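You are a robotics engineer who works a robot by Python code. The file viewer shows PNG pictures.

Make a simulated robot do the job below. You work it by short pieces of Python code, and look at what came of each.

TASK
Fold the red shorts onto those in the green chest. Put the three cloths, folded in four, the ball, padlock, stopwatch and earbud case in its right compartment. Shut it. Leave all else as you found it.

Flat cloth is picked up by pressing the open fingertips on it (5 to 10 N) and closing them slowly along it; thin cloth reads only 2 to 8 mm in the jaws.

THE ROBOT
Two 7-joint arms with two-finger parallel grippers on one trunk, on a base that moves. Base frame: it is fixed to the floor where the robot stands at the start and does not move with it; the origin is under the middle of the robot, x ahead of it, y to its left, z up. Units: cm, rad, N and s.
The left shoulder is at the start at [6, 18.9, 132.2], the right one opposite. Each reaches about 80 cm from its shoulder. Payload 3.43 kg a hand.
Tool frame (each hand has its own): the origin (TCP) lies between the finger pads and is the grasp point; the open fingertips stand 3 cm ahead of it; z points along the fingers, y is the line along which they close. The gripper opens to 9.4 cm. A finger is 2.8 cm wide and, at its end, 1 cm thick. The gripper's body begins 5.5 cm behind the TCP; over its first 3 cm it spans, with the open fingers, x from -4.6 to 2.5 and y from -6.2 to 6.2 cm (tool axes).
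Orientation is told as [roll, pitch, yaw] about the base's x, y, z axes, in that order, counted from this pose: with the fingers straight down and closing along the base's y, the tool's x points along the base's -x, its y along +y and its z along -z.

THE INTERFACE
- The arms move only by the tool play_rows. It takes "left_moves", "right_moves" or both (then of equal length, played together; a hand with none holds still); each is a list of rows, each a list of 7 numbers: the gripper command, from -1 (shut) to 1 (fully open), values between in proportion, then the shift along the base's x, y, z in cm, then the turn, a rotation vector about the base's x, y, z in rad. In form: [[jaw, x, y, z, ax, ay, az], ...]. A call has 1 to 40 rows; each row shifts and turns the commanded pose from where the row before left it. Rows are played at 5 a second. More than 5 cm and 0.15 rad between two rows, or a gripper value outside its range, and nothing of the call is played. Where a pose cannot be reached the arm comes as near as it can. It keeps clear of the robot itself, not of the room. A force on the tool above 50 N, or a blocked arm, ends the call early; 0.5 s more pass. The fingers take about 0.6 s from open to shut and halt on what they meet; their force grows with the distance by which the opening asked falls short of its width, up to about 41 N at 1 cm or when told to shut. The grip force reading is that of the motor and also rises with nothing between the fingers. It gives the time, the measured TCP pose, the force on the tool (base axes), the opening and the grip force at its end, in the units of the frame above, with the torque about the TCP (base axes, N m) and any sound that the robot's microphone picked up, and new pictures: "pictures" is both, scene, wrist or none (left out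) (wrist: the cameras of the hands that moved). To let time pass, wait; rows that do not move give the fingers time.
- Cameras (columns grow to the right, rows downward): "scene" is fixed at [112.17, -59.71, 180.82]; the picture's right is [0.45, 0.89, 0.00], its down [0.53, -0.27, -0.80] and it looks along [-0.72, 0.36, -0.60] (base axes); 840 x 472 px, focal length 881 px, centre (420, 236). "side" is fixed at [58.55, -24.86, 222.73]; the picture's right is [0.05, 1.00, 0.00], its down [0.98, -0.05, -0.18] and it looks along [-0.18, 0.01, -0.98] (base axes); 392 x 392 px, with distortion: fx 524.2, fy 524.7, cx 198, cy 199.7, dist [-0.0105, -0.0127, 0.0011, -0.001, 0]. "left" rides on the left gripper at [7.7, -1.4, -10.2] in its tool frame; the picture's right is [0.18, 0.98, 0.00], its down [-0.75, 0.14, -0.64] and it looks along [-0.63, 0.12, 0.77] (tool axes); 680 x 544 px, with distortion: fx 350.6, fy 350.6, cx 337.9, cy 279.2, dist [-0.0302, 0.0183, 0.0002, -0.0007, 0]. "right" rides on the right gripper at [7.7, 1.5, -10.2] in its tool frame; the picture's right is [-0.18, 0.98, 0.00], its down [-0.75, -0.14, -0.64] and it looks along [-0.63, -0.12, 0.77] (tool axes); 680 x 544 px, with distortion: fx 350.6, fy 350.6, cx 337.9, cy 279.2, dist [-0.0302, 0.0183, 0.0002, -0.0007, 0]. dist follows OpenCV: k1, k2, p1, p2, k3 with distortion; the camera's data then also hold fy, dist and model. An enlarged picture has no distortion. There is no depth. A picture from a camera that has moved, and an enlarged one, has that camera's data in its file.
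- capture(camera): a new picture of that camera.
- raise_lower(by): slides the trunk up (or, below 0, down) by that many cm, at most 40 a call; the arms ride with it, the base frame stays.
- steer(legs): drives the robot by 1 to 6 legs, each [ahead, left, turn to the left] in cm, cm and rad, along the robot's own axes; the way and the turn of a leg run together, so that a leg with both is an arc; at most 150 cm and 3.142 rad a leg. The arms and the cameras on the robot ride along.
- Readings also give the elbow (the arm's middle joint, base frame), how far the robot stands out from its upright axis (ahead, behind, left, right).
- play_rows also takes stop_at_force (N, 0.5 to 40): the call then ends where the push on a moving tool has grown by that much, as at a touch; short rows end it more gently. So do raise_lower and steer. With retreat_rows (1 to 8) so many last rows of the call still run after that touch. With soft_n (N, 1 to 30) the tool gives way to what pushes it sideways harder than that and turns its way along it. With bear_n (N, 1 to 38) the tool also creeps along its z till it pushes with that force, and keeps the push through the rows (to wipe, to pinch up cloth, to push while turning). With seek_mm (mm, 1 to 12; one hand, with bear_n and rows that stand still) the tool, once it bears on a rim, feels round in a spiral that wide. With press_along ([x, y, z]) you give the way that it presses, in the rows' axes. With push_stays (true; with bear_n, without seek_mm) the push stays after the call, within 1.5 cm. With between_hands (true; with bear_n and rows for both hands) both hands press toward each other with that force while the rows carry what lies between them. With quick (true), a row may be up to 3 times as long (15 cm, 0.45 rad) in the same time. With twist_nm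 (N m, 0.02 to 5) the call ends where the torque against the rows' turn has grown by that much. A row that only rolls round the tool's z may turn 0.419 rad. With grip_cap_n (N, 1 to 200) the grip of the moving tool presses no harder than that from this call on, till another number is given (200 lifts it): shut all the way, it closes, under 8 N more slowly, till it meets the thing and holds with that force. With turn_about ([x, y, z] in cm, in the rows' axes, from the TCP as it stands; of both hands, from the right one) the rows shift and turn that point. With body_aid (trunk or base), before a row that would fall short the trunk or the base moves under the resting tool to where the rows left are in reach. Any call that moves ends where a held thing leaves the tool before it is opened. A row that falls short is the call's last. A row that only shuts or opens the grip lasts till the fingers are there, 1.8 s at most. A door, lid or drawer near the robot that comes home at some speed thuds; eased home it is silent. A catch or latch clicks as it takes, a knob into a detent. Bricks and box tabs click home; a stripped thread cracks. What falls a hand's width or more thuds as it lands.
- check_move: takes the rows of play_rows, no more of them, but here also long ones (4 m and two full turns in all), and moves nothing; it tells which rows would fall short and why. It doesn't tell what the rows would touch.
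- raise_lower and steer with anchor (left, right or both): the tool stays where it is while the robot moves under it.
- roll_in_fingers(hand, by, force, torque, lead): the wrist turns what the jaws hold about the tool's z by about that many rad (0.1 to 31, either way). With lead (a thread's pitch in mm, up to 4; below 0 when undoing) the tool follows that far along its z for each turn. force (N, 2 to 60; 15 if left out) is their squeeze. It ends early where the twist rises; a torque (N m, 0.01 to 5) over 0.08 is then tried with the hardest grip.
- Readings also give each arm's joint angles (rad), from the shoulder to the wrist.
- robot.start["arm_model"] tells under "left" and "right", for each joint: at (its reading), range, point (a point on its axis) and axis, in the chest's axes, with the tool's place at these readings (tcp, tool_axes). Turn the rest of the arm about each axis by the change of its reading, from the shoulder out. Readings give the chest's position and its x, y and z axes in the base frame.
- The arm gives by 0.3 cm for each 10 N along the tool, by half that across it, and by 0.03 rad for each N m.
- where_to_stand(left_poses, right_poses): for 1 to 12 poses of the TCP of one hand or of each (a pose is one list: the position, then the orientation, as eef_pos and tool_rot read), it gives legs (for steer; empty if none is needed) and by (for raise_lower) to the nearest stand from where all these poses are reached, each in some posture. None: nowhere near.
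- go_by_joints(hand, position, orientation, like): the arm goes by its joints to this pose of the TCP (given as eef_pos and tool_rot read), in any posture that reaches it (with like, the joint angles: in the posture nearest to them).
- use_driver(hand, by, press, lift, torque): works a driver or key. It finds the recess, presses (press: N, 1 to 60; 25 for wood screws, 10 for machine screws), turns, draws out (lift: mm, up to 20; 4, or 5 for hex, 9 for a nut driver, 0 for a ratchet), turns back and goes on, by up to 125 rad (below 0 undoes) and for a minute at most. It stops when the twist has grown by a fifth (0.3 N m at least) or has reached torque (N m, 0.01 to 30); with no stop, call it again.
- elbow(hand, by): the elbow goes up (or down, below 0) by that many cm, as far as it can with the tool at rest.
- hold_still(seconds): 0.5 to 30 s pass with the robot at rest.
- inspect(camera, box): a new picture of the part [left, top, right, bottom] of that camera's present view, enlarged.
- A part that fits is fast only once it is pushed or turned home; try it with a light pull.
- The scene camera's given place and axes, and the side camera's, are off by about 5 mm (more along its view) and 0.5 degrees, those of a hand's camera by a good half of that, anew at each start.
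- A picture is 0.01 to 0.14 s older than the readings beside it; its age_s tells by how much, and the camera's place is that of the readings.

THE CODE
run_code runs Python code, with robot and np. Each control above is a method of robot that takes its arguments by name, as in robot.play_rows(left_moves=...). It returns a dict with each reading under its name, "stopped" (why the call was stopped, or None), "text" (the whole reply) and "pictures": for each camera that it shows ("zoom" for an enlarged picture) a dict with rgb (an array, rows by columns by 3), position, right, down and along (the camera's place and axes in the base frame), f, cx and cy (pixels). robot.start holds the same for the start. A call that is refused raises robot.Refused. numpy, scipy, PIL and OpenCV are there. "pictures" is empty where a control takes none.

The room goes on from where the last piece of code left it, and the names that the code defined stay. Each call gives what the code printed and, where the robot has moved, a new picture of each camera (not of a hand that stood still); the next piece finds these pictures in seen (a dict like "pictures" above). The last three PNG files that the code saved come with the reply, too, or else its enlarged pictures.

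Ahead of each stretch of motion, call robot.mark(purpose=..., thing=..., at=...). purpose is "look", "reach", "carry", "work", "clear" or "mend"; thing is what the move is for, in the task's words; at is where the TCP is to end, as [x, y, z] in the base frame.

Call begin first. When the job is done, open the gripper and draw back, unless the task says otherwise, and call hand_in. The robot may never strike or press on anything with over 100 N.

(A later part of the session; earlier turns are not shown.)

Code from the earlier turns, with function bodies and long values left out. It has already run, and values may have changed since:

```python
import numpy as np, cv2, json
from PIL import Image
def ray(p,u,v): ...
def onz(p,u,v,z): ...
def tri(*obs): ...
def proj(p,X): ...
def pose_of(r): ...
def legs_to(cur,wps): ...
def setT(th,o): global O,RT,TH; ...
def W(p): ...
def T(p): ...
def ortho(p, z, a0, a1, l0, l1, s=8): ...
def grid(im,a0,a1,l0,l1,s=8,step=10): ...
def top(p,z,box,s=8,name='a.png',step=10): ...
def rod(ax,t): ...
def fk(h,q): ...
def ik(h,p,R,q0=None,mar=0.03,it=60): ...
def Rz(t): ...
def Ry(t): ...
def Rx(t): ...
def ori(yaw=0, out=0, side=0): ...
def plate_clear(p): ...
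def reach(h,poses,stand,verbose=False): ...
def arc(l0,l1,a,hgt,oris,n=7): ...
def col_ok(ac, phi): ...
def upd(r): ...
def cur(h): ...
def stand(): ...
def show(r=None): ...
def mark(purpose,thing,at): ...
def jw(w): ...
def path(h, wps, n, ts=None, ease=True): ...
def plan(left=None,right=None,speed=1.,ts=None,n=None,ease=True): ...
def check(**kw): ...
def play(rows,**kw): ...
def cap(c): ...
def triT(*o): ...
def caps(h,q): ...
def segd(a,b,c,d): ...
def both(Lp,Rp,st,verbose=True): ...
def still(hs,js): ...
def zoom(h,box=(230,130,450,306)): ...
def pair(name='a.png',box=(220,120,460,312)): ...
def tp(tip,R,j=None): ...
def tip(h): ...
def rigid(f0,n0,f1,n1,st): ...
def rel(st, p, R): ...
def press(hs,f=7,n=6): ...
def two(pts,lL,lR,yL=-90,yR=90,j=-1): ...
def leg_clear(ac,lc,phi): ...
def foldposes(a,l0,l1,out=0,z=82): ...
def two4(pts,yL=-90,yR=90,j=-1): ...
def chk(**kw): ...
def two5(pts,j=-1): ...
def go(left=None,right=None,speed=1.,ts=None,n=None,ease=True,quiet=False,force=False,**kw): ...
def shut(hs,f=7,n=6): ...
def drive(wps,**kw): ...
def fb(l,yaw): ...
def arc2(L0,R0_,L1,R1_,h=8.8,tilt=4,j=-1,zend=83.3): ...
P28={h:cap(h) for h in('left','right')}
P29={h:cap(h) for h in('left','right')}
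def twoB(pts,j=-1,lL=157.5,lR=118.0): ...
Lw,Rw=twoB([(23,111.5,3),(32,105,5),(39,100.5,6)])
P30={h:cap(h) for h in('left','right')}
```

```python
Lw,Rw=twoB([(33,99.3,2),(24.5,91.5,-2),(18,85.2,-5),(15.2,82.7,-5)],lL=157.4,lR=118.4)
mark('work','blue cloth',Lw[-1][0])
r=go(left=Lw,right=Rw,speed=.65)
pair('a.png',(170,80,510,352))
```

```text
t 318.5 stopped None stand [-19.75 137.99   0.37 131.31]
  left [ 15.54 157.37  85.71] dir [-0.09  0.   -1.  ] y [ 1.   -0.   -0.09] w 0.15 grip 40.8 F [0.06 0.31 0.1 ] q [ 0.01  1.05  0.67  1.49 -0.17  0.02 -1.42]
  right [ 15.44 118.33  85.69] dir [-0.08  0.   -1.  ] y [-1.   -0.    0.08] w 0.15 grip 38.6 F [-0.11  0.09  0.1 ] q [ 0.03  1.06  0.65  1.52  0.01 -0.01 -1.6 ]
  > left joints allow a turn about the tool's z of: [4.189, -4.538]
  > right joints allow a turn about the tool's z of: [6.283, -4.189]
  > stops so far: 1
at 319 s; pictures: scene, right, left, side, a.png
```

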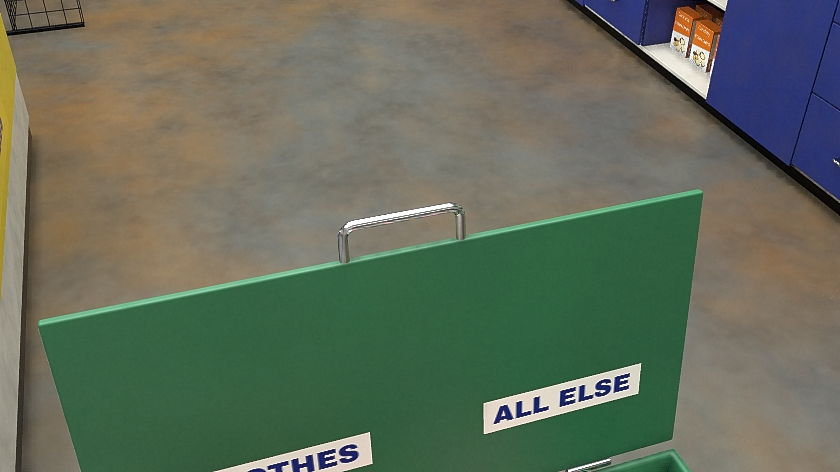

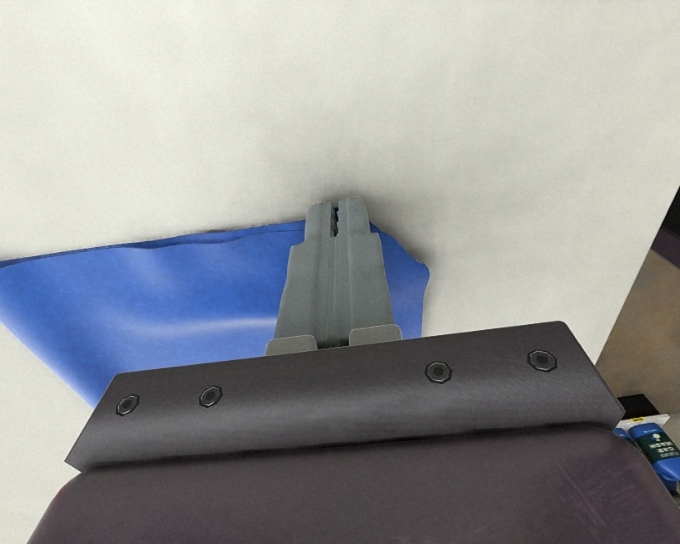

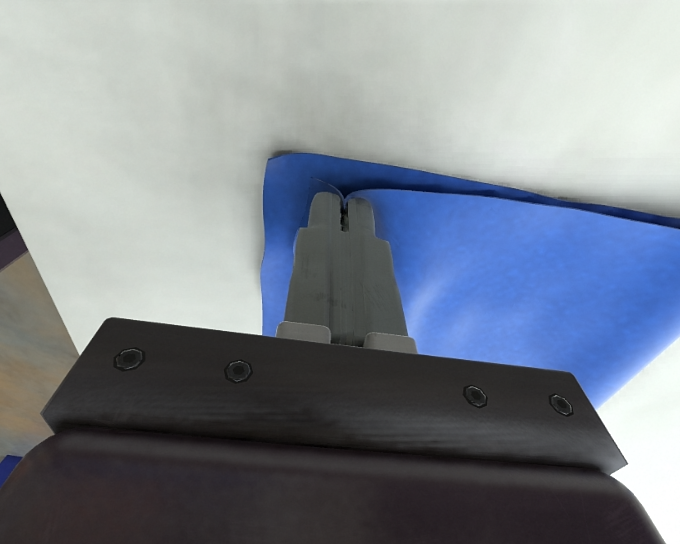

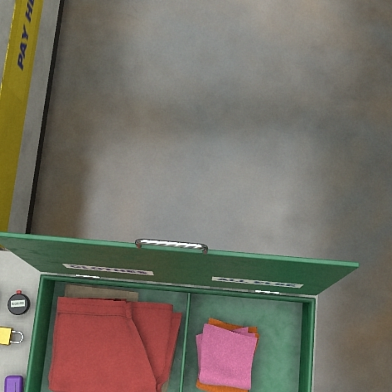

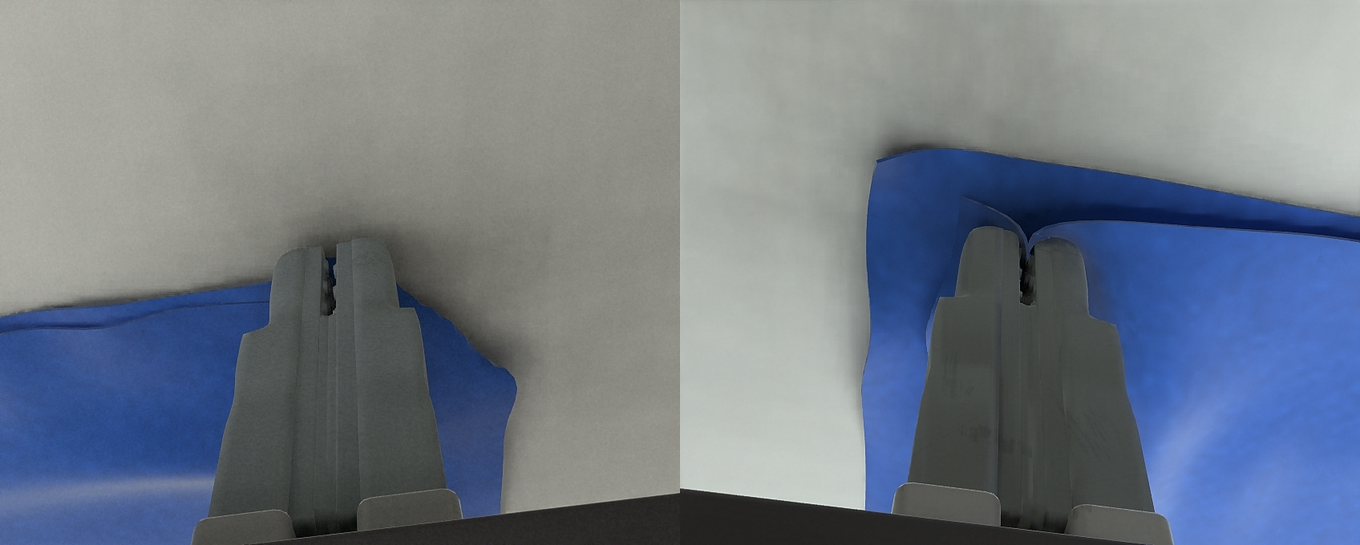

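```python
show()
import inspect as _i
pl=cap('left'); pr=cap('right'); ps=cap('scene')
from PIL import Image
Image.fromarray(np.hstack([pl['rgb'],pr['rgb']])).save('/tmp/hands.png')
Image.fromarray(ps['rgb']).save('/tmp/scene.png')
```

```text
t 318.5 stopped None stand [-19.75 137.99   0.37 131.31]
  left [ 15.54 157.37  85.71] dir [-0.09  0.   -1.  ] y [ 1.   -0.   -0.09] w 0.15 grip 40.8 F [0.06 0.31 0.1 ] q [ 0.01  1.05  0.67  1.49 -0.17  0.02 -1.42]
  right [ 15.44 118.33  85.69] dir [-0.08  0.   -1.  ] y [-1.   -0.    0.08] w 0.15 grip 38.6 F [-0.11  0.09  0.1 ] q [ 0.03  1.06  0.65  1.52  0.01 -0.01 -1.6 ]
  > left joints allow a turn about the tool's z of: [4.189, -4.538]
  > right joints allow a turn about the tool's z of: [6.283, -4.189]
  > stops so far: 1
at 319 s; pictures: hands.png, scene.png
```

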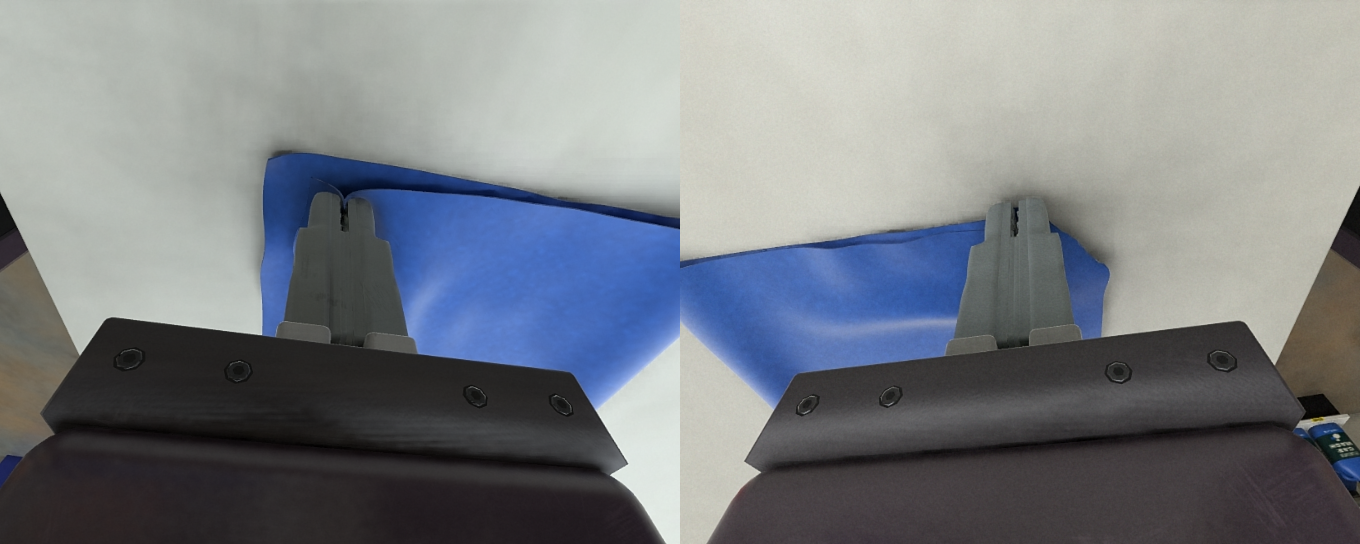

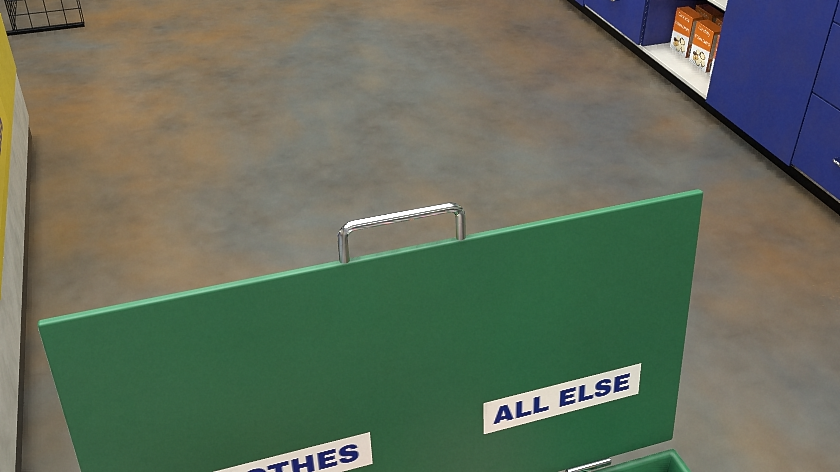

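```python
print(tip('left'),tip('right'))
L0=cur('left'); R0=cur('right')
print(L0[0],R0[0])
# candidate
for out in (-5,-8,-10):
    Lw=[tp([13.95,157.4,82.6],ori(-90,out))]; Rw=[tp([13.9,118.3,82.6],ori(90,out))]
    print(out, chk(left=Lw,right=Rw,n=3))
for st in [(-19.75,138,0.37,131.3),(-19.75,138,0.37,126),(-17,138,-20,128),(-15,145,-30,128)]:
    print(st)
    Lp=[(np.array([31,138.8,85.3]),ori(-180,0))]; Rp=[(np.array([15.3,138.8,85.3]),ori(0,0))]
    try: print(both(Lp,Rp,st))
    except Exception as e: print(e)
```

```text
[ 15.28 157.38  82.72] [ 15.19 118.33  82.7 ]
[ 15.54 157.37  85.71] [ 15.44 118.33  85.69]
Traceback (most recent call last):
  File "code99", line 6, in <module>
    Lw=[tp([13.95,157.4,82.6],ori(-90,out))]; Rw=[tp([13.9,118.3,82.6],ori(90,out))]
                              ~~~^^^^^^^^^
  File "code11", line 36, in ori
    return Rx(side*D)@Ry(-out*D)@Rz(yaw*D)@R0
           ~~~~~~~~~~~~~~~~~~~~~~~~~~~~~~~^~~
ValueError: setting an array element with a sequence. The requested array has an inhomogeneous shape after 2 dimensions. The detected shape was (2, 3) + inhomogeneous part.
at 319 s; pictures: none, as the robot has not moved
```

```python
R0=np.diag([-1.,1.,-1.])
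import types
used={}
for k,v in list(globals().items()):
    if isinstance(v,types.FunctionType):
        def names(c):
            s=set(c.co_names)
            for x in c.co_consts:
                if isinstance(x,types.CodeType): s|=names(x)
            return s
        for n_ in names(v.__code__):
            if n_ in globals() and not isinstance(globals()[n_],(types.FunctionType,types.ModuleType,type)):
                used.setdefault(n_,[]).append(k)
for k,v in used.items(): print(k,v)
print(np.round(ori(-90,-5),2)); print(np.round(cur('left')[1],2))
```

```text
RT ['setT', 'W', 'T', 'cur', 'show', 'path']
O ['setT', 'W', 'T']
TH ['setT', 'stand', '_drive']
AMn ['fk', 'ik']
D ['ori', 'reach', 'col_ok', 'stand', 'both', 'rigid', 'rel', 'leg_clear', '_drive']
R0 ['ori', 'cur']
ZT ['arc']
ST ['upd', 'cur', 'stand', 'show', 'both', '_drive']
robot ['mark', 'check', 'play', 'go', 'cap', 'zoom', 'chk', '_drive', 'f']
JAW ['path', 'play', 'press', 'shut']
[[-0.    1.   -0.09]
 [ 1.    0.    0.  ]
 [ 0.   -0.09 -1.  ]]
[[ 0.    1.   -0.09]
 [ 1.   -0.    0.  ]
 [ 0.   -0.09 -1.  ]]
at 319 s; pictures: none, as the robot has not moved
```

```python
for out in (-5,-8,-10):
    Lw=[tp([13.95,157.4,82.6],ori(-90,out))]; Rw=[tp([13.9,118.3,82.6],ori(90,out))]
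    print(out, chk(left=Lw,right=Rw,n=3))
for st_ in [(-19.75,138,0.37,131.3),(-19.75,138,0.37,126),(-17,138,-20,128),(-15,145,-30,128)]:
    print(st_)
    Lp=[(np.array([31,138.8,85.3]),ori(-180,0))]; Rp=[(np.array([15.3,138.8,85.3]),ori(0,0))]
    try: print(both(Lp,Rp,st_))
    except Exception as e: print(e)
```

```text
-5 every row is in reach
-8 every row is in reach
-10 every row is in reach
(-19.75, 138, 0.37, 131.3)
[ 31.  138.8  85.3] [ 15.3 138.8  85.3] err 0.01 0.03 plate 21.2 14.0 arms -1.8 [-0.39  1.59 -0.    1.02 -0.    0.54 -2.76] [-0.59  1.31  0.2   1.63  0.9   0.   -0.31]
[[ 0.01  0.03 21.21 14.01 -1.75]]
(-19.75, 138, 0.37, 126)
[ 31.  138.8  85.3] [ 15.3 138.8  85.3] err 0.00 0.03 plate 21.7 12.0 arms -1.7 [-0.39  1.4   0.03  1.18 -0.    0.53 -2.76] [-0.59  1.34 -0.18  1.98  0.86  0.   -0.27]
[[ 0.    0.03 21.75 11.98 -1.74]]
(-17, 138, -20, 128)
[ 31.  138.8  85.3] [ 15.3 138.8  85.3] err 0.01 0.02 plate 24.2 9.3 arms 0.9 [-0.05  1.29  0.08  1.62 -0.01  0.15 -2.74] [-0.9   1.43 -0.19  1.77  0.01  0.14  0.54]
[[ 0.01  0.02 24.16  9.32  0.87]]
(-15, 145, -30, 128)
[ 31.  138.8  85.3] [ 15.3 138.8  85.3] err 0.03 0.02 plate 23.7 8.7 arms 1.5 [-0.04  1.3   0.04  1.73 -0.03  0.07 -2.55] [-0.88  1.35 -0.06  1.79  0.03  0.07  0.33]
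[[ 0.03  0.02 23.75  8.72  1.52]]
at 319 s; pictures: scene, side
```

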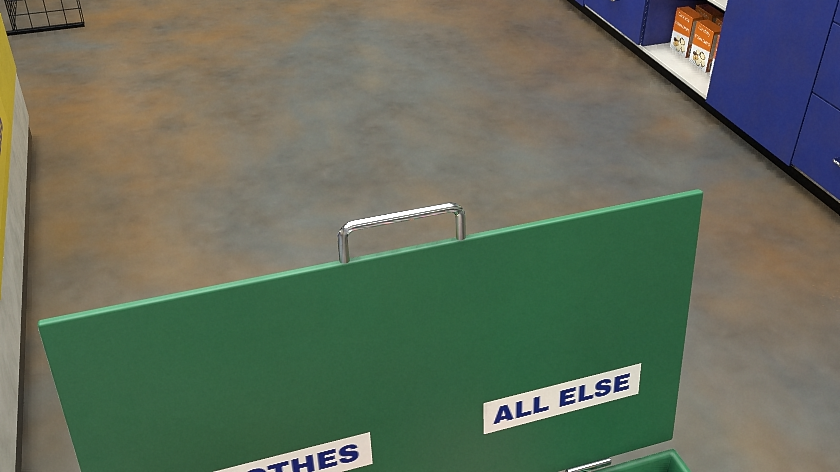

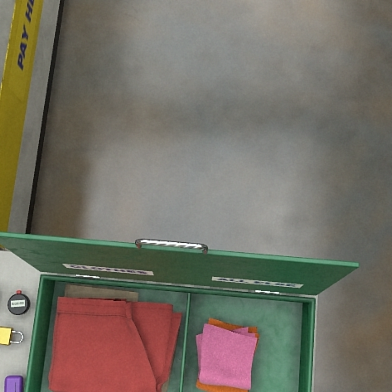

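```python
mark('work','blue cloth',[14.2,157.4,85.6])
r=go(left=[tp([13.9,157.5,82.6],ori(-90,-6))],right=[tp([13.9,118.3,82.6],ori(90,-6))],n=3)
pair('/tmp/a.png')
```

```text
t 319.7 stopped None stand [-19.75 137.99   0.37 131.04]
  left [ 14.19 157.48  85.57] dir [-0.11  0.01 -0.99] y [ 0.99 -0.   -0.11] w 0.15 grip 40.9 F [-0.01  0.1  -0.2 ] q [ 0.01  0.99  0.78  1.45 -0.22  0.03 -1.36]
  right [ 14.24 118.34  85.63] dir [-0.11 -0.   -0.99] y [-0.99 -0.    0.11] w 0.15 grip 37.6 F [-0.78 -0.21 -0.2 ] q [ 0.03  0.98  0.78  1.45 -0.12  0.03 -1.48]
  > left joints allow a turn about the tool's z of: [4.189, -4.538]
  > right joints allow a turn about the tool's z of: [6.283, -4.189]
  > stops so far: 1
at 320 s; pictures: scene, right, left, side, a.png
```

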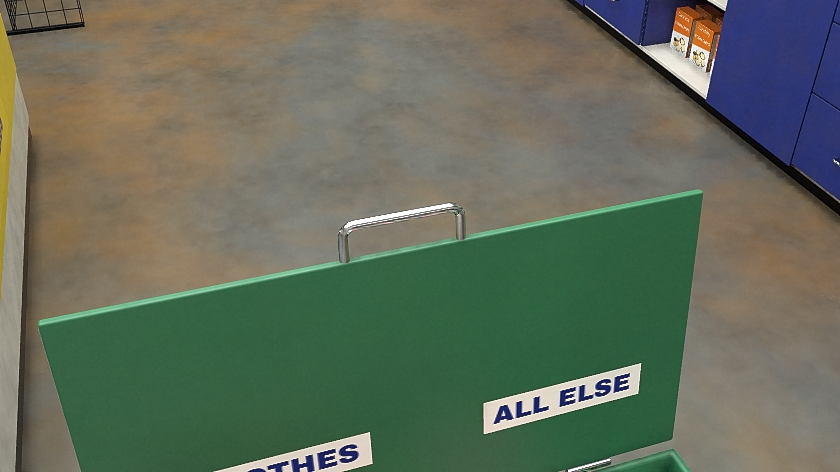

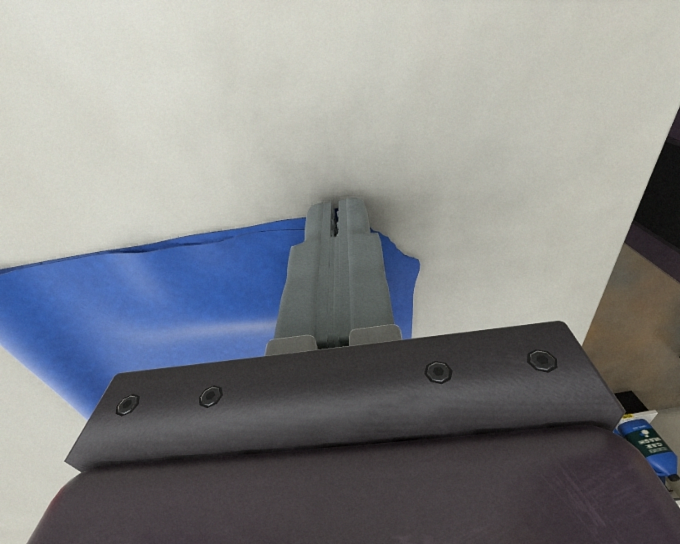

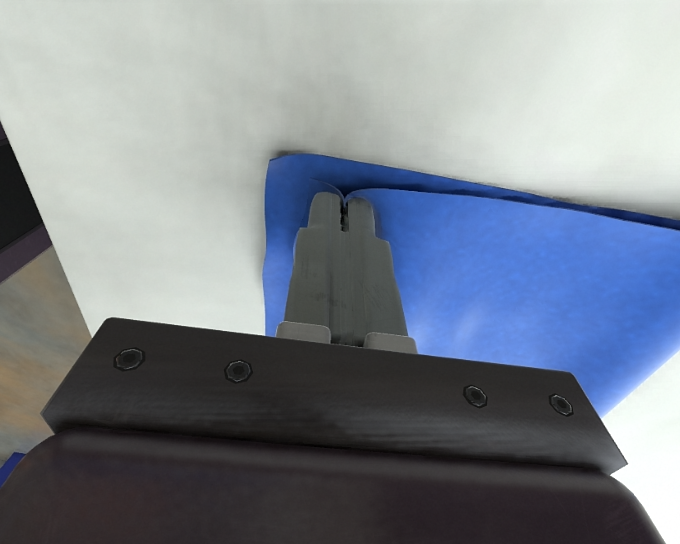

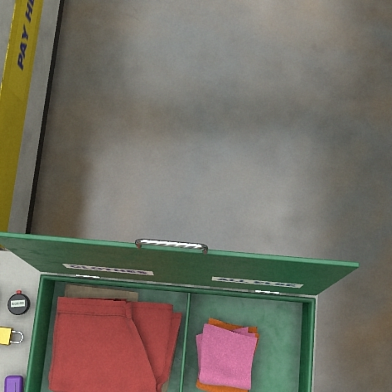

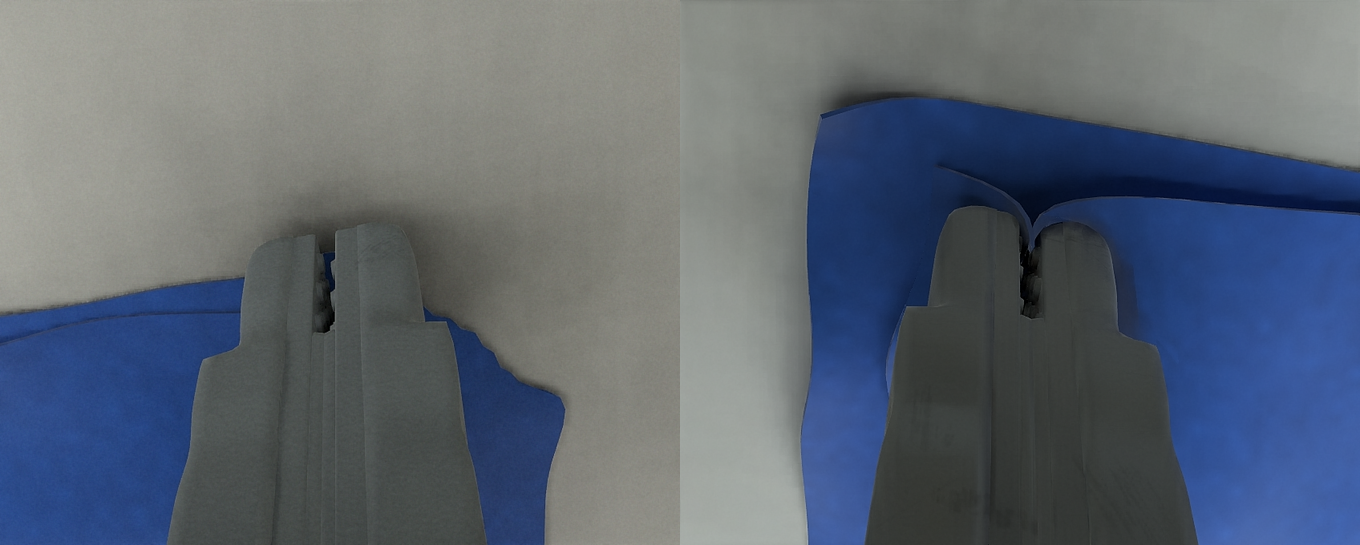

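```python
j=jw(3.6)
for (o2,s2,zz) in [(-6,0,92),(-3,0,92),(0,0,92),(-3,3,92),(-6,4,92)]:
    Lw=[tp([13.9,157.5,82.6],ori(-90,-6),j),tp([13.7,157.7,85.5],ori(-90,-6),j),tp([15,157.5,zz],ori(-90,o2,-s2),j)]
    Rw=[tp([13.9,118.3,82.6],ori(90,-6),j),tp([13.7,118.1,85.5],ori(90,-6),j),tp([15,118.3,zz],ori(90,o2,s2),j)]
    print(o2,s2,chk(left=Lw[1:],right=Rw[1:],ts=[0.6,1.0]))
```

```text
-6 0 every row is in reach
-3 0 every row is in reach
0 0 every row is in reach
-3 3 every row is in reach
-6 4 every row is in reach
at 320 s; pictures: scene, side
```

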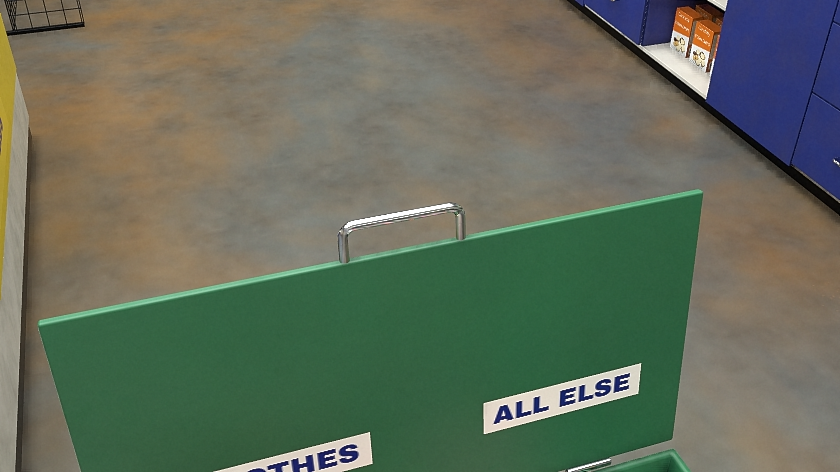

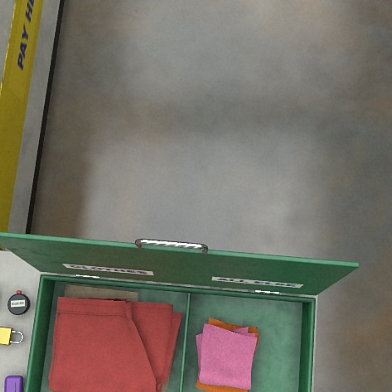

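```python
j=jw(3.6)
mark('clear','blue cloth',[16,156,99])
r=go(left=[tp([13.9,157.5,82.6],ori(-90,-6),j)],right=[tp([13.9,118.3,82.6],ori(90,-6),j)],n=3,quiet=True)
Lw=[tp([13.7,157.7,85.5],ori(-90,-6),j),tp([17,156,96],ori(-100,0),j)]
Rw=[tp([13.7,118.1,85.5],ori(90,-6),j),tp([14,120,96],ori(80,0),j)]
print(chk(left=Lw,right=Rw,ts=[0.6,1.2]))
r=go(left=Lw,right=Rw,ts=[0.6,1.2])
top(r['pictures']['left'] if 'left' in r.get('pictures',{}) else cap('left'),82,(0,50,110,170),12,'/tmp/a.png',5)
top(cap('right'),82,(0,50,110,170),12,'/tmp/b.png',5)
```

```text
every row is in reach
t 323.2 stopped None stand [-19.75 137.99   0.37 131.6 ]
  left [ 17.04 156.03  98.96] dir [-0. -0. -1.] y [ 0.99 -0.17 -0.  ] w 3.63 grip 0.1 F [ 0.16  0.32 -0.6 ] q [-0.03  0.82  0.27  2.06 -0.09 -0.01 -1.63]
  right [ 13.93 119.93  98.95] dir [-0.  0. -1.] y [-0.99  0.17  0.  ] w 3.63 grip 0.1 F [-0.58 -0.18 -0.4 ] q [-0.02  0.63  0.59  1.99 -0.04 -0.07 -1.34]
  > left joints allow a turn about the tool's z of: [4.014, -6.283]
  > right joints allow a turn about the tool's z of: [4.363, -4.363]
  > stops so far: 1
at 323 s; pictures: scene, right, left, side, a.png, b.png
```

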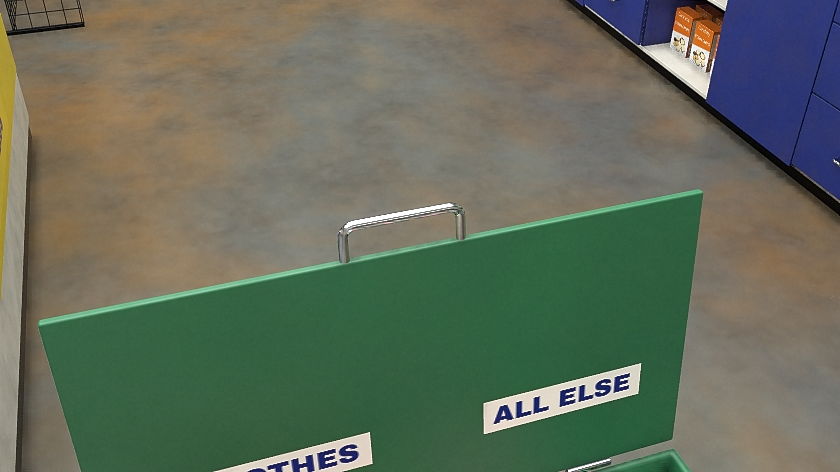

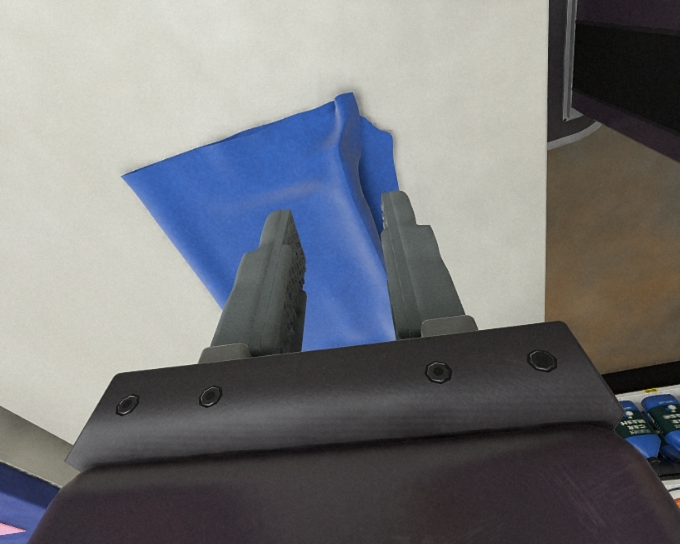

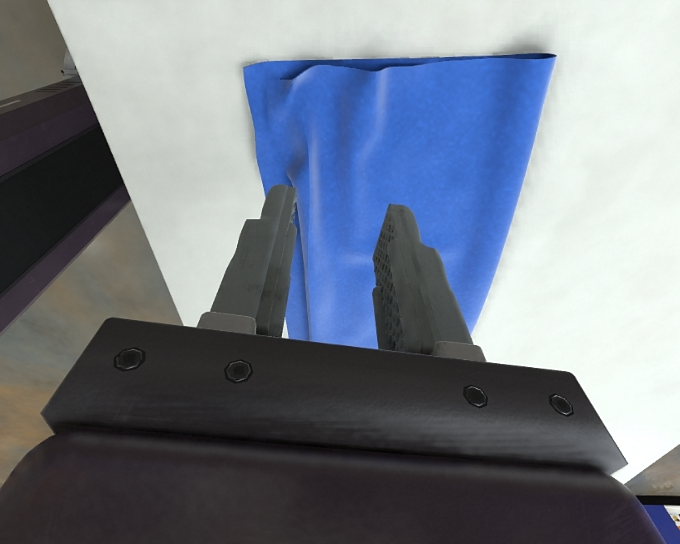

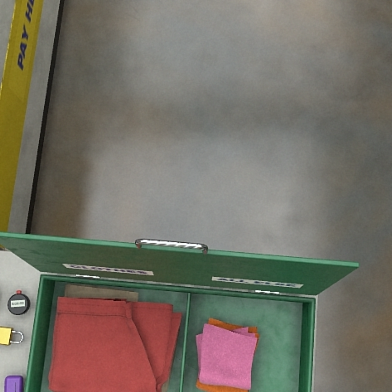

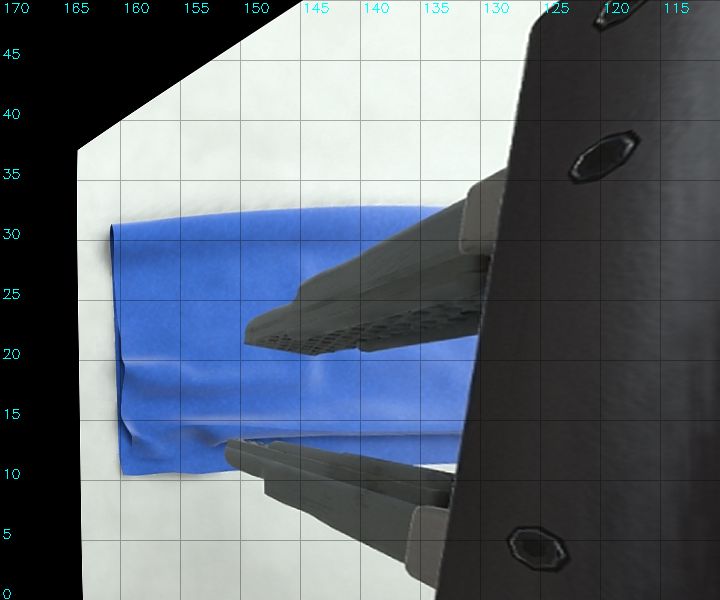

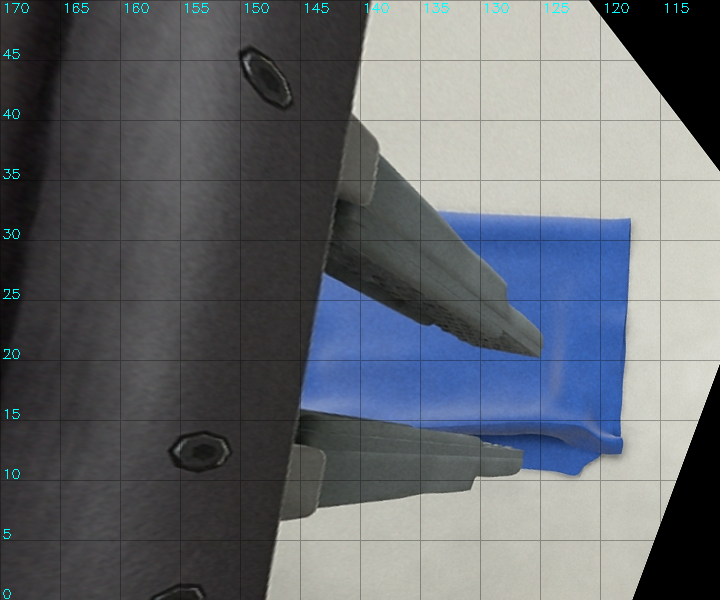

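```python
zr=zoom('right',(280,70,460,250)); 
zl=zoom('left',(215,40,415,240))
zl2=zoom('left',(250,200,400,350))
def _rgb(z): return z['rgb'] if 'rgb' in z else z
Image.fromarray(_rgb(zr)).save('/tmp/a.png'); Image.fromarray(_rgb(zl)).save('/tmp/b.png'); Image.fromarray(_rgb(zl2)).save('/tmp/c.png')
```

```text
at 323 s; pictures: a.png, b.png, c.png
```

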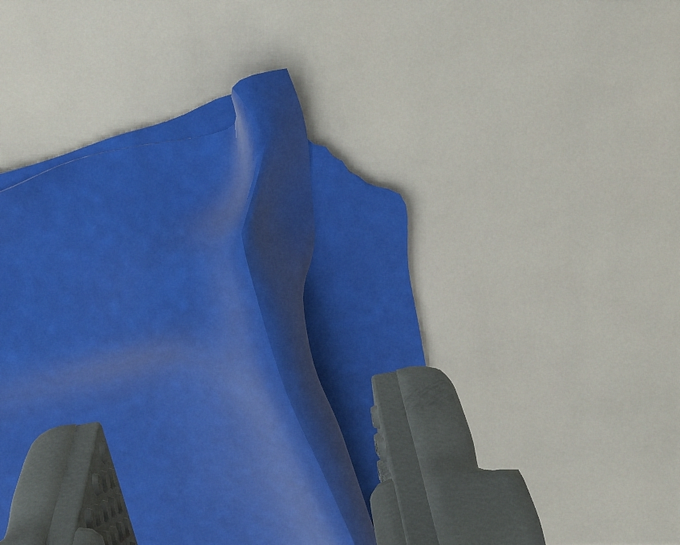

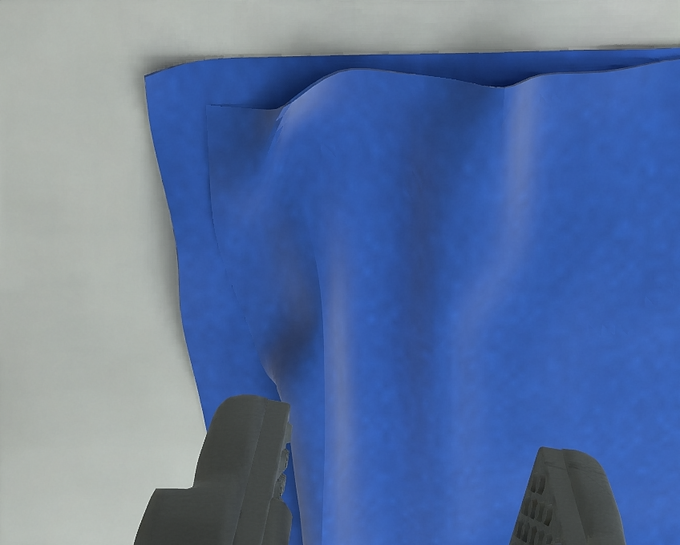

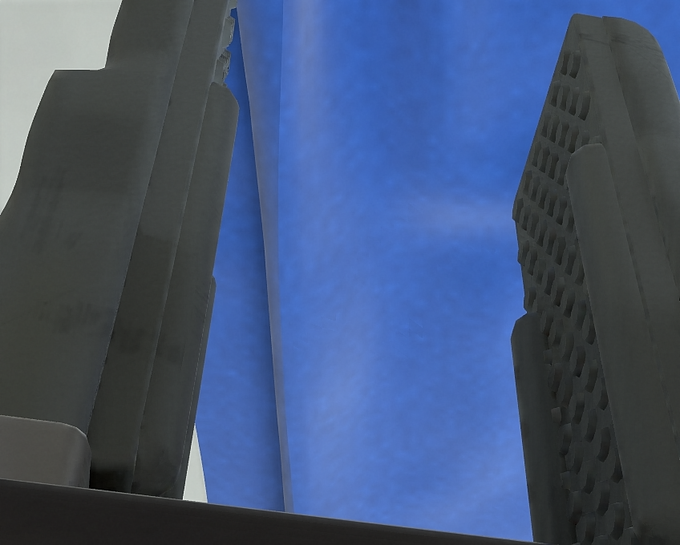

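```python
j=jw(6.5)
print(stand())
for oL,oR in [(0,0),(0,8),(-5,8),(0,14),(5,14)]:
    Lw=[tp([27,146,95],ori(-150,oL*0.6),j),tp([30.7,139.1,88],ori(-180,oL),j),tp([30.7,139.1,82.3],ori(-180,oL),j)]
    Rw=[tp([14,131,95],ori(30,oR*0.6),j),tp([15.8,139.1,88],ori(0,oR),j),tp([15.8,139.1,82.3],ori(0,oR),j)]
    print(oL,oR,chk(left=Lw,right=Rw,ts=[1.6,1.2,0.8]))
    both([(Lw[-1][0],Lw[-1][1])],[(Rw[-1][0],Rw[-1][1])],tuple(stand()))
```

```text
[-19.75 137.99   0.37 131.6 ]
Traceback (most recent call last):
  File "code106", line 6, in <module>
    print(oL,oR,chk(left=Lw,right=Rw,ts=[1.6,1.2,0.8]))
                ~~~^^^^^^^^^^^^^^^^^^^^^^^^^^^^^^^^^^^
  File "code49", line 3, in chk
    rows=plan(**kw);t=robot.check_move(**{k:v[:40] for k,v in rows.items()})['text'];return t
  File "code15", line 44, in plan
    rows={h:path(h,w,n,ts,ease) for h,w in hs.items()}
            ~~~~^^^^^^^^^^^^^^^
  File "code15", line 36, in path
    PP=PchipInterpolator(tt,Ps)(s) if len(Ps)>2 else Ps[0]+s[:,None]*(Ps[1]-Ps[0])
       ~~~~~~~~~~~~~~~~~^^^^^^^
ValueError: `x` must be strictly increasing sequence.
at 323 s; pictures: none, as the robot has not moved
```

```python
for oL,oR in [(0,0),(0,8),(-5,8),(0,14),(5,14)]:
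    Lw=[tp([27,146,95],ori(-150,oL*0.6),j),tp([30.7,139.1,88],ori(-180,oL),j),tp([30.7,139.1,82.3],ori(-180,oL),j)]
    Rw=[tp([14,131,95],ori(30,oR*0.6),j),tp([15.8,139.1,88],ori(0,oR),j),tp([15.8,139.1,82.3],ori(0,oR),j)]
    print(oL,oR,chk(left=Lw,right=Rw,ts=[2.0,3.4,4.2]))
    both([(Lw[-1][0],Lw[-1][1])],[(Rw[-1][0],Rw[-1][1])],tuple(stand()))
```

```text
Traceback (most recent call last):
  File "code107", line 4, in <module>
    print(oL,oR,chk(left=Lw,right=Rw,ts=[2.0,3.4,4.2]))
                ~~~^^^^^^^^^^^^^^^^^^^^^^^^^^^^^^^^^^^
  File "code49", line 3, in chk
    rows=plan(**kw);t=robot.check_move(**{k:v[:40] for k,v in rows.items()})['text'];return t
  File "code15", line 44, in plan
    rows={h:path(h,w,n,ts,ease) for h,w in hs.items()}
            ~~~~^^^^^^^^^^^^^^^
  File "code15", line 36, in path
    PP=PchipInterpolator(tt,Ps)(s) if len(Ps)>2 else Ps[0]+s[:,None]*(Ps[1]-Ps[0])
       ~~~~~~~~~~~~~~~~~^^^^^^^
ValueError: `x` must be strictly increasing sequence.
at 323 s; pictures: none, as the robot has not moved
```

```python
import dis
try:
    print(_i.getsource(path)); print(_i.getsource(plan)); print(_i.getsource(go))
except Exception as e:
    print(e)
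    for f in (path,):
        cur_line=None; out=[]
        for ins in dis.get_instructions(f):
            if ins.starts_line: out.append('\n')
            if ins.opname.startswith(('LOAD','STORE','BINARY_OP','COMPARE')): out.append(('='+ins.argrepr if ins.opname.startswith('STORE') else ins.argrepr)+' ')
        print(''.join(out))
```

```text
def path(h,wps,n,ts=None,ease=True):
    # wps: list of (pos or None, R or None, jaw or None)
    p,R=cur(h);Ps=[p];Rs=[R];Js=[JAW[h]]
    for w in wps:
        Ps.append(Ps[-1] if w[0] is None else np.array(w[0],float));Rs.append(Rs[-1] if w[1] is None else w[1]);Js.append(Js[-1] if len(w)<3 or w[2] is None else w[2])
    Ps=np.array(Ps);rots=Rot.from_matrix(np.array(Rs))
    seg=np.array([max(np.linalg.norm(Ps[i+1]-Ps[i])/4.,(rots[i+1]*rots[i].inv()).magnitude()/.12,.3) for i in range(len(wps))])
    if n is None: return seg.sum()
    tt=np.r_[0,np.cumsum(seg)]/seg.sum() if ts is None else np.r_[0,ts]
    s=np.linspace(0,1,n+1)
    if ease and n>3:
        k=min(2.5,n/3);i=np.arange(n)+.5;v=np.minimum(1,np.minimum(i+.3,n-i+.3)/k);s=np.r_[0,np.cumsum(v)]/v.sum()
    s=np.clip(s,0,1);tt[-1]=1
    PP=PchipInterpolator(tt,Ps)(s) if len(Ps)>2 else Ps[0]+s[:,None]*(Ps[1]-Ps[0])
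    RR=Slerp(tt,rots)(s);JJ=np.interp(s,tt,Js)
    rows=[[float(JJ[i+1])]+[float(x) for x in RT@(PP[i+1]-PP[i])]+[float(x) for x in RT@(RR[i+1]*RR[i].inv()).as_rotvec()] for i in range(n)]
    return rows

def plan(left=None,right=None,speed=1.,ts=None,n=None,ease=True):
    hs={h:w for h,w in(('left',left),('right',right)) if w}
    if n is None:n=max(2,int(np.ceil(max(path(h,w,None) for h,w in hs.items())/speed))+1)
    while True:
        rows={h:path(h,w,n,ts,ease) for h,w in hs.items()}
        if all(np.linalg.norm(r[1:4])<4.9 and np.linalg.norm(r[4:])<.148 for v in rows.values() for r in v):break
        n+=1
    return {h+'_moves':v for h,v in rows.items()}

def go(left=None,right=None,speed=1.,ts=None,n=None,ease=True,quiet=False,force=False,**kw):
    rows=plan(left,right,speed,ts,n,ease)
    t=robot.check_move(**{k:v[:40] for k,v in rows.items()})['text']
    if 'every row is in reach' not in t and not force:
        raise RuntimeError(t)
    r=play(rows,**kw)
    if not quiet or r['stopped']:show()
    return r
at 323 s; pictures: none, as the robot has not moved
```

```python
for oL,oR in [(0,0),(0,8),(-5,8),(0,14),(5,14)]:
    Lw=[tp([27,146,95],ori(-150,oL*0.6),j),tp([30.7,139.1,88],ori(-180,oL),j),tp([30.7,139.1,82.3],ori(-180,oL),j)]
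    Rw=[tp([14,131,95],ori(30,oR*0.6),j),tp([15.8,139.1,88],ori(0,oR),j),tp([15.8,139.1,82.3],ori(0,oR),j)]
    print(oL,oR,chk(left=Lw,right=Rw,ts=[0.5,0.83,1]))
    both([(Lw[-1][0],Lw[-1][1])],[(Rw[-1][0],Rw[-1][1])],tuple(stand()))
```

```text
0 0 left hand would fall short: row 12 (row 12: the arm would meet the other arm; short by 1.2 cm and 0.052 rad; another posture of the arm reaches the last pose; with body_aid the robot looks for a place from which the rows are in reach)
right hand would fall short: row 11, 12 (row 11: the arm would meet the other arm; short by 1.9 cm and 0.087 rad; another posture of the arm reaches the last pose; with body_aid the robot looks for a place from which the rows are in reach)
[ 30.7 139.1  85.3] [ 15.8 139.1  85.3] err 0.00 0.03 plate 21.3 14.5 arms -2.0 [-0.39  1.65 -0.14  1.12 -0.    0.51 -2.76] [-0.59  1.43 -0.01  1.72  0.45  0.    0.15]
0 8 left hand would fall short: row 11 (row 11: the arm would meet the other arm; short by 1.8 cm and 0.087 rad; another posture of the arm reaches the last pose; with body_aid the robot looks for a place from which the rows are in reach)
[ 30.7 139.1  85.3] [ 15.38 139.1   85.27] err 0.00 0.01 plate 21.3 11.5 arms -1.3 [-0.39  1.65 -0.14  1.12 -0.    0.51 -2.76] [-0.64  1.2   0.44  1.53  0.52 -0.17  0.13]
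-5 8 every row is in reach
[ 30.96 139.1   85.29] [ 15.38 139.1   85.27] err 0.00 0.01 plate 21.8 11.5 arms -1.1 [-0.37  1.76 -0.22  1.    0.05  0.69 -2.81] [-0.64  1.2   0.44  1.53  0.52 -0.17  0.13]
0 14 left hand would fall short: row 11 (row 11: the arm would meet the other arm; short by 1.4 cm and 0.07 rad; another posture of the arm reaches the last pose; with body_aid the robot looks for a place from which the rows are in reach)
[ 30.7 139.1  85.3] [ 15.07 139.1   85.21] err 0.00 0.00 plate 21.3 9.5 arms -1.6 [-0.39  1.65 -0.14  1.12 -0.    0.51 -2.76] [-0.69  1.19  0.5   1.55  0.51 -0.32  0.19]
5 14 left hand would fall short: row 11 (row 11: the arm would meet the other arm; short by 1.0 cm and 0.052 rad; another posture of the arm reaches the last pose; with body_aid the robot looks for a place from which the rows are in reach)
[ 30.44 139.1   85.29] [ 15.07 139.1   85.21] err 0.01 0.00 plate 20.5 9.5 arms -2.5 [-0.4   1.55 -0.01  1.18 -0.1   0.35 -2.65] [-0.69  1.19  0.5   1.55  0.51 -0.32  0.19]
at 323 s; pictures: scene, side
```

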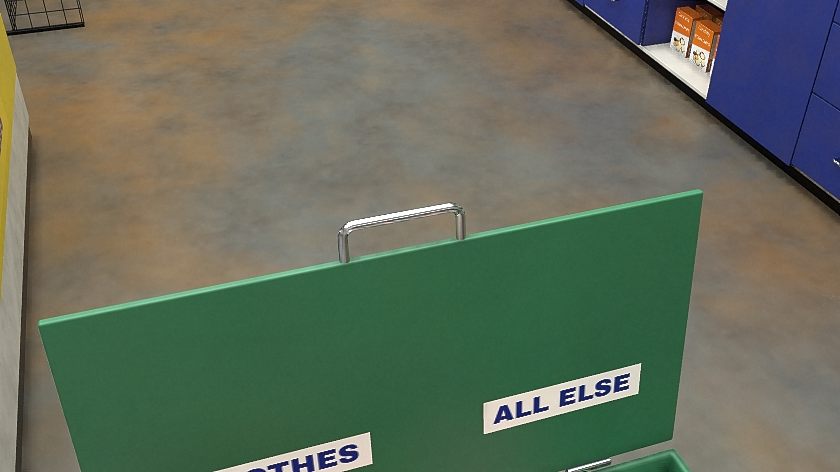

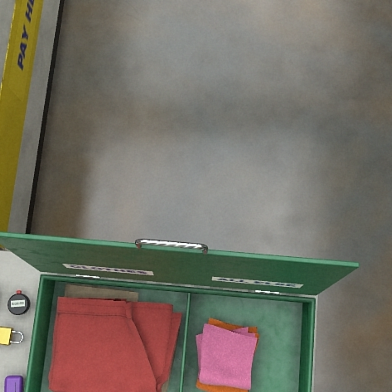

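```python
def relw(st,ws): return [(*rel(st,w[0],w[1]),w[2]) for w in ws]
s0=stand()
for st_ in [(-19.75,138,-12,131.6),(-19.75,142,-20,131.6),(-18,146,-25,131.6),(-17,150,-30,131.6)]:
  for oL,oR in [(0,0),(-3,5)]:
    Lw=[tp([27,146,95],ori(-150,oL*0.6),j),tp([30.7,139.1,88],ori(-180,oL),j),tp([30.7,139.1,82.3],ori(-180,oL),j),tp([30.7,139.1,81.3],ori(-180,oL),j),tp([30.7,139.1,101],ori(-180,oL),j)]
    Rw=[tp([14,131,95],ori(30,oR*0.6),j),tp([15.8,139.1,88],ori(0,oR),j),tp([15.8,139.1,82.3],ori(0,oR),j),tp([15.8,139.1,81.3],ori(0,oR),j),tp([15.8,139.1,101],ori(0,oR),j)]
    print(st_,oL,oR,chk(left=relw(st_,Lw),right=relw(st_,Rw),ts=[0.35,0.6,0.7,0.75,1])[:260])
    both([(w[0],w[1]) for w in Lw[2::2]],[(w[0],w[1]) for w in Rw[2::2]],st_)
```

```text
(-19.75, 138, -12, 131.6) 0 0 every row is in reach
[ 30.7 139.1  85.3] [ 15.8 139.1  85.3] err 0.03 0.01 plate 23.8 12.0 arms 0.5 [-0.17  1.56 -0.11  1.38 -0.    0.32 -2.76] [-0.76  1.53 -0.15  1.62  0.01  0.15  0.54]
[ 30.7 139.1 104. ] [ 15.8 139.1 104. ] err 0.02 0.02 plate 26.9 7.6 arms 2.8 [-0.17  1.05 -0.16  1.78 -0.    0.48 -2.76] [-0.76  1.01 -0.22  2.01  0.    0.34  0.55]
(-19.75, 138, -12, 131.6) -3 5 right hand would fall short: row 26 (row 26: joint 5 at its end (1 is at the shoulder); short by 0.6 cm and 0.0 rad; another posture of the arm reaches the last pose; with body_aid the robot looks for a place from which the rows are in reach)
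[ 30.86 139.1   85.3 ] [ 15.54 139.1   85.29] err 0.00 0.03 plate 24.3 10.9 arms 0.3 [-0.16  1.6  -0.16  1.34  0.05  0.41 -2.81] [-0.79  1.55 -0.22  1.73  1.7  -0.05 -1.12]
[ 30.86 139.1  104.  ] [ 15.54 139.1  103.99] err 0.03 0.35 plate 27.4 6.4 arms 2.6 [-0.16  1.09 -0.21  1.74  0.03  0.56 -2.8 ] [-0.8   0.99 -0.22  2.09  2.83 -0.21 -2.25]
(-19.75, 142, -20, 131.6) 0 0 every row is in reach
[ 30.7 139.1  85.3] [ 15.8 139.1  85.3] err 0.01 0.00 plate 24.5 11.7 arms 1.7 [-0.1   1.54 -0.11  1.44 -0.    0.27 -2.69] [-0.78  1.51 -0.11  1.57  0.    0.17  0.43]
[ 30.7 139.1 104. ] [ 15.8 139.1 104. ] err 0.02 0.02 plate 27.1 7.8 arms 3.8 [-0.1   1.03 -0.16  1.83 -0.    0.44 -2.69] [-0.78  0.99 -0.17  1.96  0.    0.36  0.43]
(-19.75, 142, -20, 131.6) -3 5 every row is in reach
[ 30.86 139.1   85.3 ] [ 15.54 139.1   85.29] err 0.00 0.03 plate 24.9 10.7 arms 1.6 [-0.09  1.59 -0.17  1.41  0.06  0.36 -2.76] [-0.8   1.55 -0.22  1.71  2.01 -0.04 -1.56]
[ 30.86 139.1  104.  ] [ 15.54 139.1  103.99] err 0.02 0.55 plate 27.9 6.6 arms 3.6 [-0.09  1.08 -0.22  1.81  0.04  0.53 -2.74] [-0.82  0.99 -0.22  2.08  2.83 -0.21 -2.37]
(-18, 146, -25, 131.6) 0 0 every row is in reach
[ 30.7 139.1  85.3] [ 15.8 139.1  85.3] err 0.00 0.01 plate 24.0 11.4 arms 1.9 [-0.11  1.54 -0.13  1.52 -0.    0.22 -2.59] [-0.77  1.43  0.02  1.57  0.01  0.12  0.32]
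[ 30.7 139.1 104. ] [ 15.8 139.1 104. ] err 0.02 0.02 plate 26.2 7.0 arms 4.5 [-0.11  1.02 -0.19  1.91 -0.    0.4  -2.59] [-0.77  0.9  -0.03  1.96  0.    0.32  0.33]
(-18, 146, -25, 131.6) -3 5 left hand would fall short: row 7, 9, 11, 13, 23, 24, 25, 26 (row 7: joint 5 at its end (1 is at the shoulder); short by 0.4 cm and 0.035 rad; another posture of the arm reaches the last pose; with body_aid the robot looks for a place from which the rows are i
[ 30.86 139.1   85.3 ] [ 15.54 139.1   85.29] err 0.00 0.03 plate 24.5 10.6 arms 1.9 [-0.1   1.58 -0.2   1.5   0.09  0.31 -2.69] [-0.79  1.46 -0.05  1.69  0.58 -0.05 -0.23]
[ 30.86 139.1  104.  ] [ 15.54 139.1  103.99] err 0.02 0.01 plate 27.0 5.9 arms 4.6 [-0.1   1.08 -0.26  1.89  0.06  0.48 -2.66] [-0.79  0.98 -0.24  2.15 -0.18  0.17  0.53]
(-17, 150, -30, 131.6) 0 0 every row is in reach
[ 30.7 139.1  85.3] [ 15.8 139.1  85.3] err 0.00 0.02 plate 23.9 11.9 arms 2.5 [-0.11  1.53 -0.12  1.53 -0.    0.21 -2.5 ] [-0.75  1.41  0.05  1.57  0.02  0.1   0.21]
[ 30.7 139.1 104. ] [ 15.8 139.1 104. ] err 0.02 0.03 plate 26.0 7.6 arms 4.7 [-0.11  1.01 -0.18  1.92 -0.    0.39 -2.51] [-0.75  0.88 -0.    1.96  0.    0.3   0.22]
(-17, 150, -30, 131.6) -3 5 left hand would fall short: row 9, 11, 12, 13, 15, 24, 25, 26 (row 9: joint 5 at its end (1 is at the shoulder); short by 0.7 cm and 0.035 rad; another posture of the arm reaches the last pose; with body_aid the robot looks for a place from which the rows are 
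[ 30.86 139.1   85.3 ] [ 15.54 139.1   85.29] err 0.00 0.03 plate 24.5 10.9 arms 3.0 [-0.09  1.58 -0.21  1.52  0.1   0.29 -2.62] [-0.76  1.34  0.18  1.59  0.36 -0.05 -0.13]
[ 30.86 139.1  104.  ] [ 15.54 139.1  103.99] err 0.02 0.01 plate 26.8 6.6 arms 5.5 [-0.09  1.08 -0.27  1.92  0.07  0.47 -2.58] [-0.76  0.99 -0.26  2.18 -0.13  0.15  0.36]
at 323 s; pictures: scene, side
```

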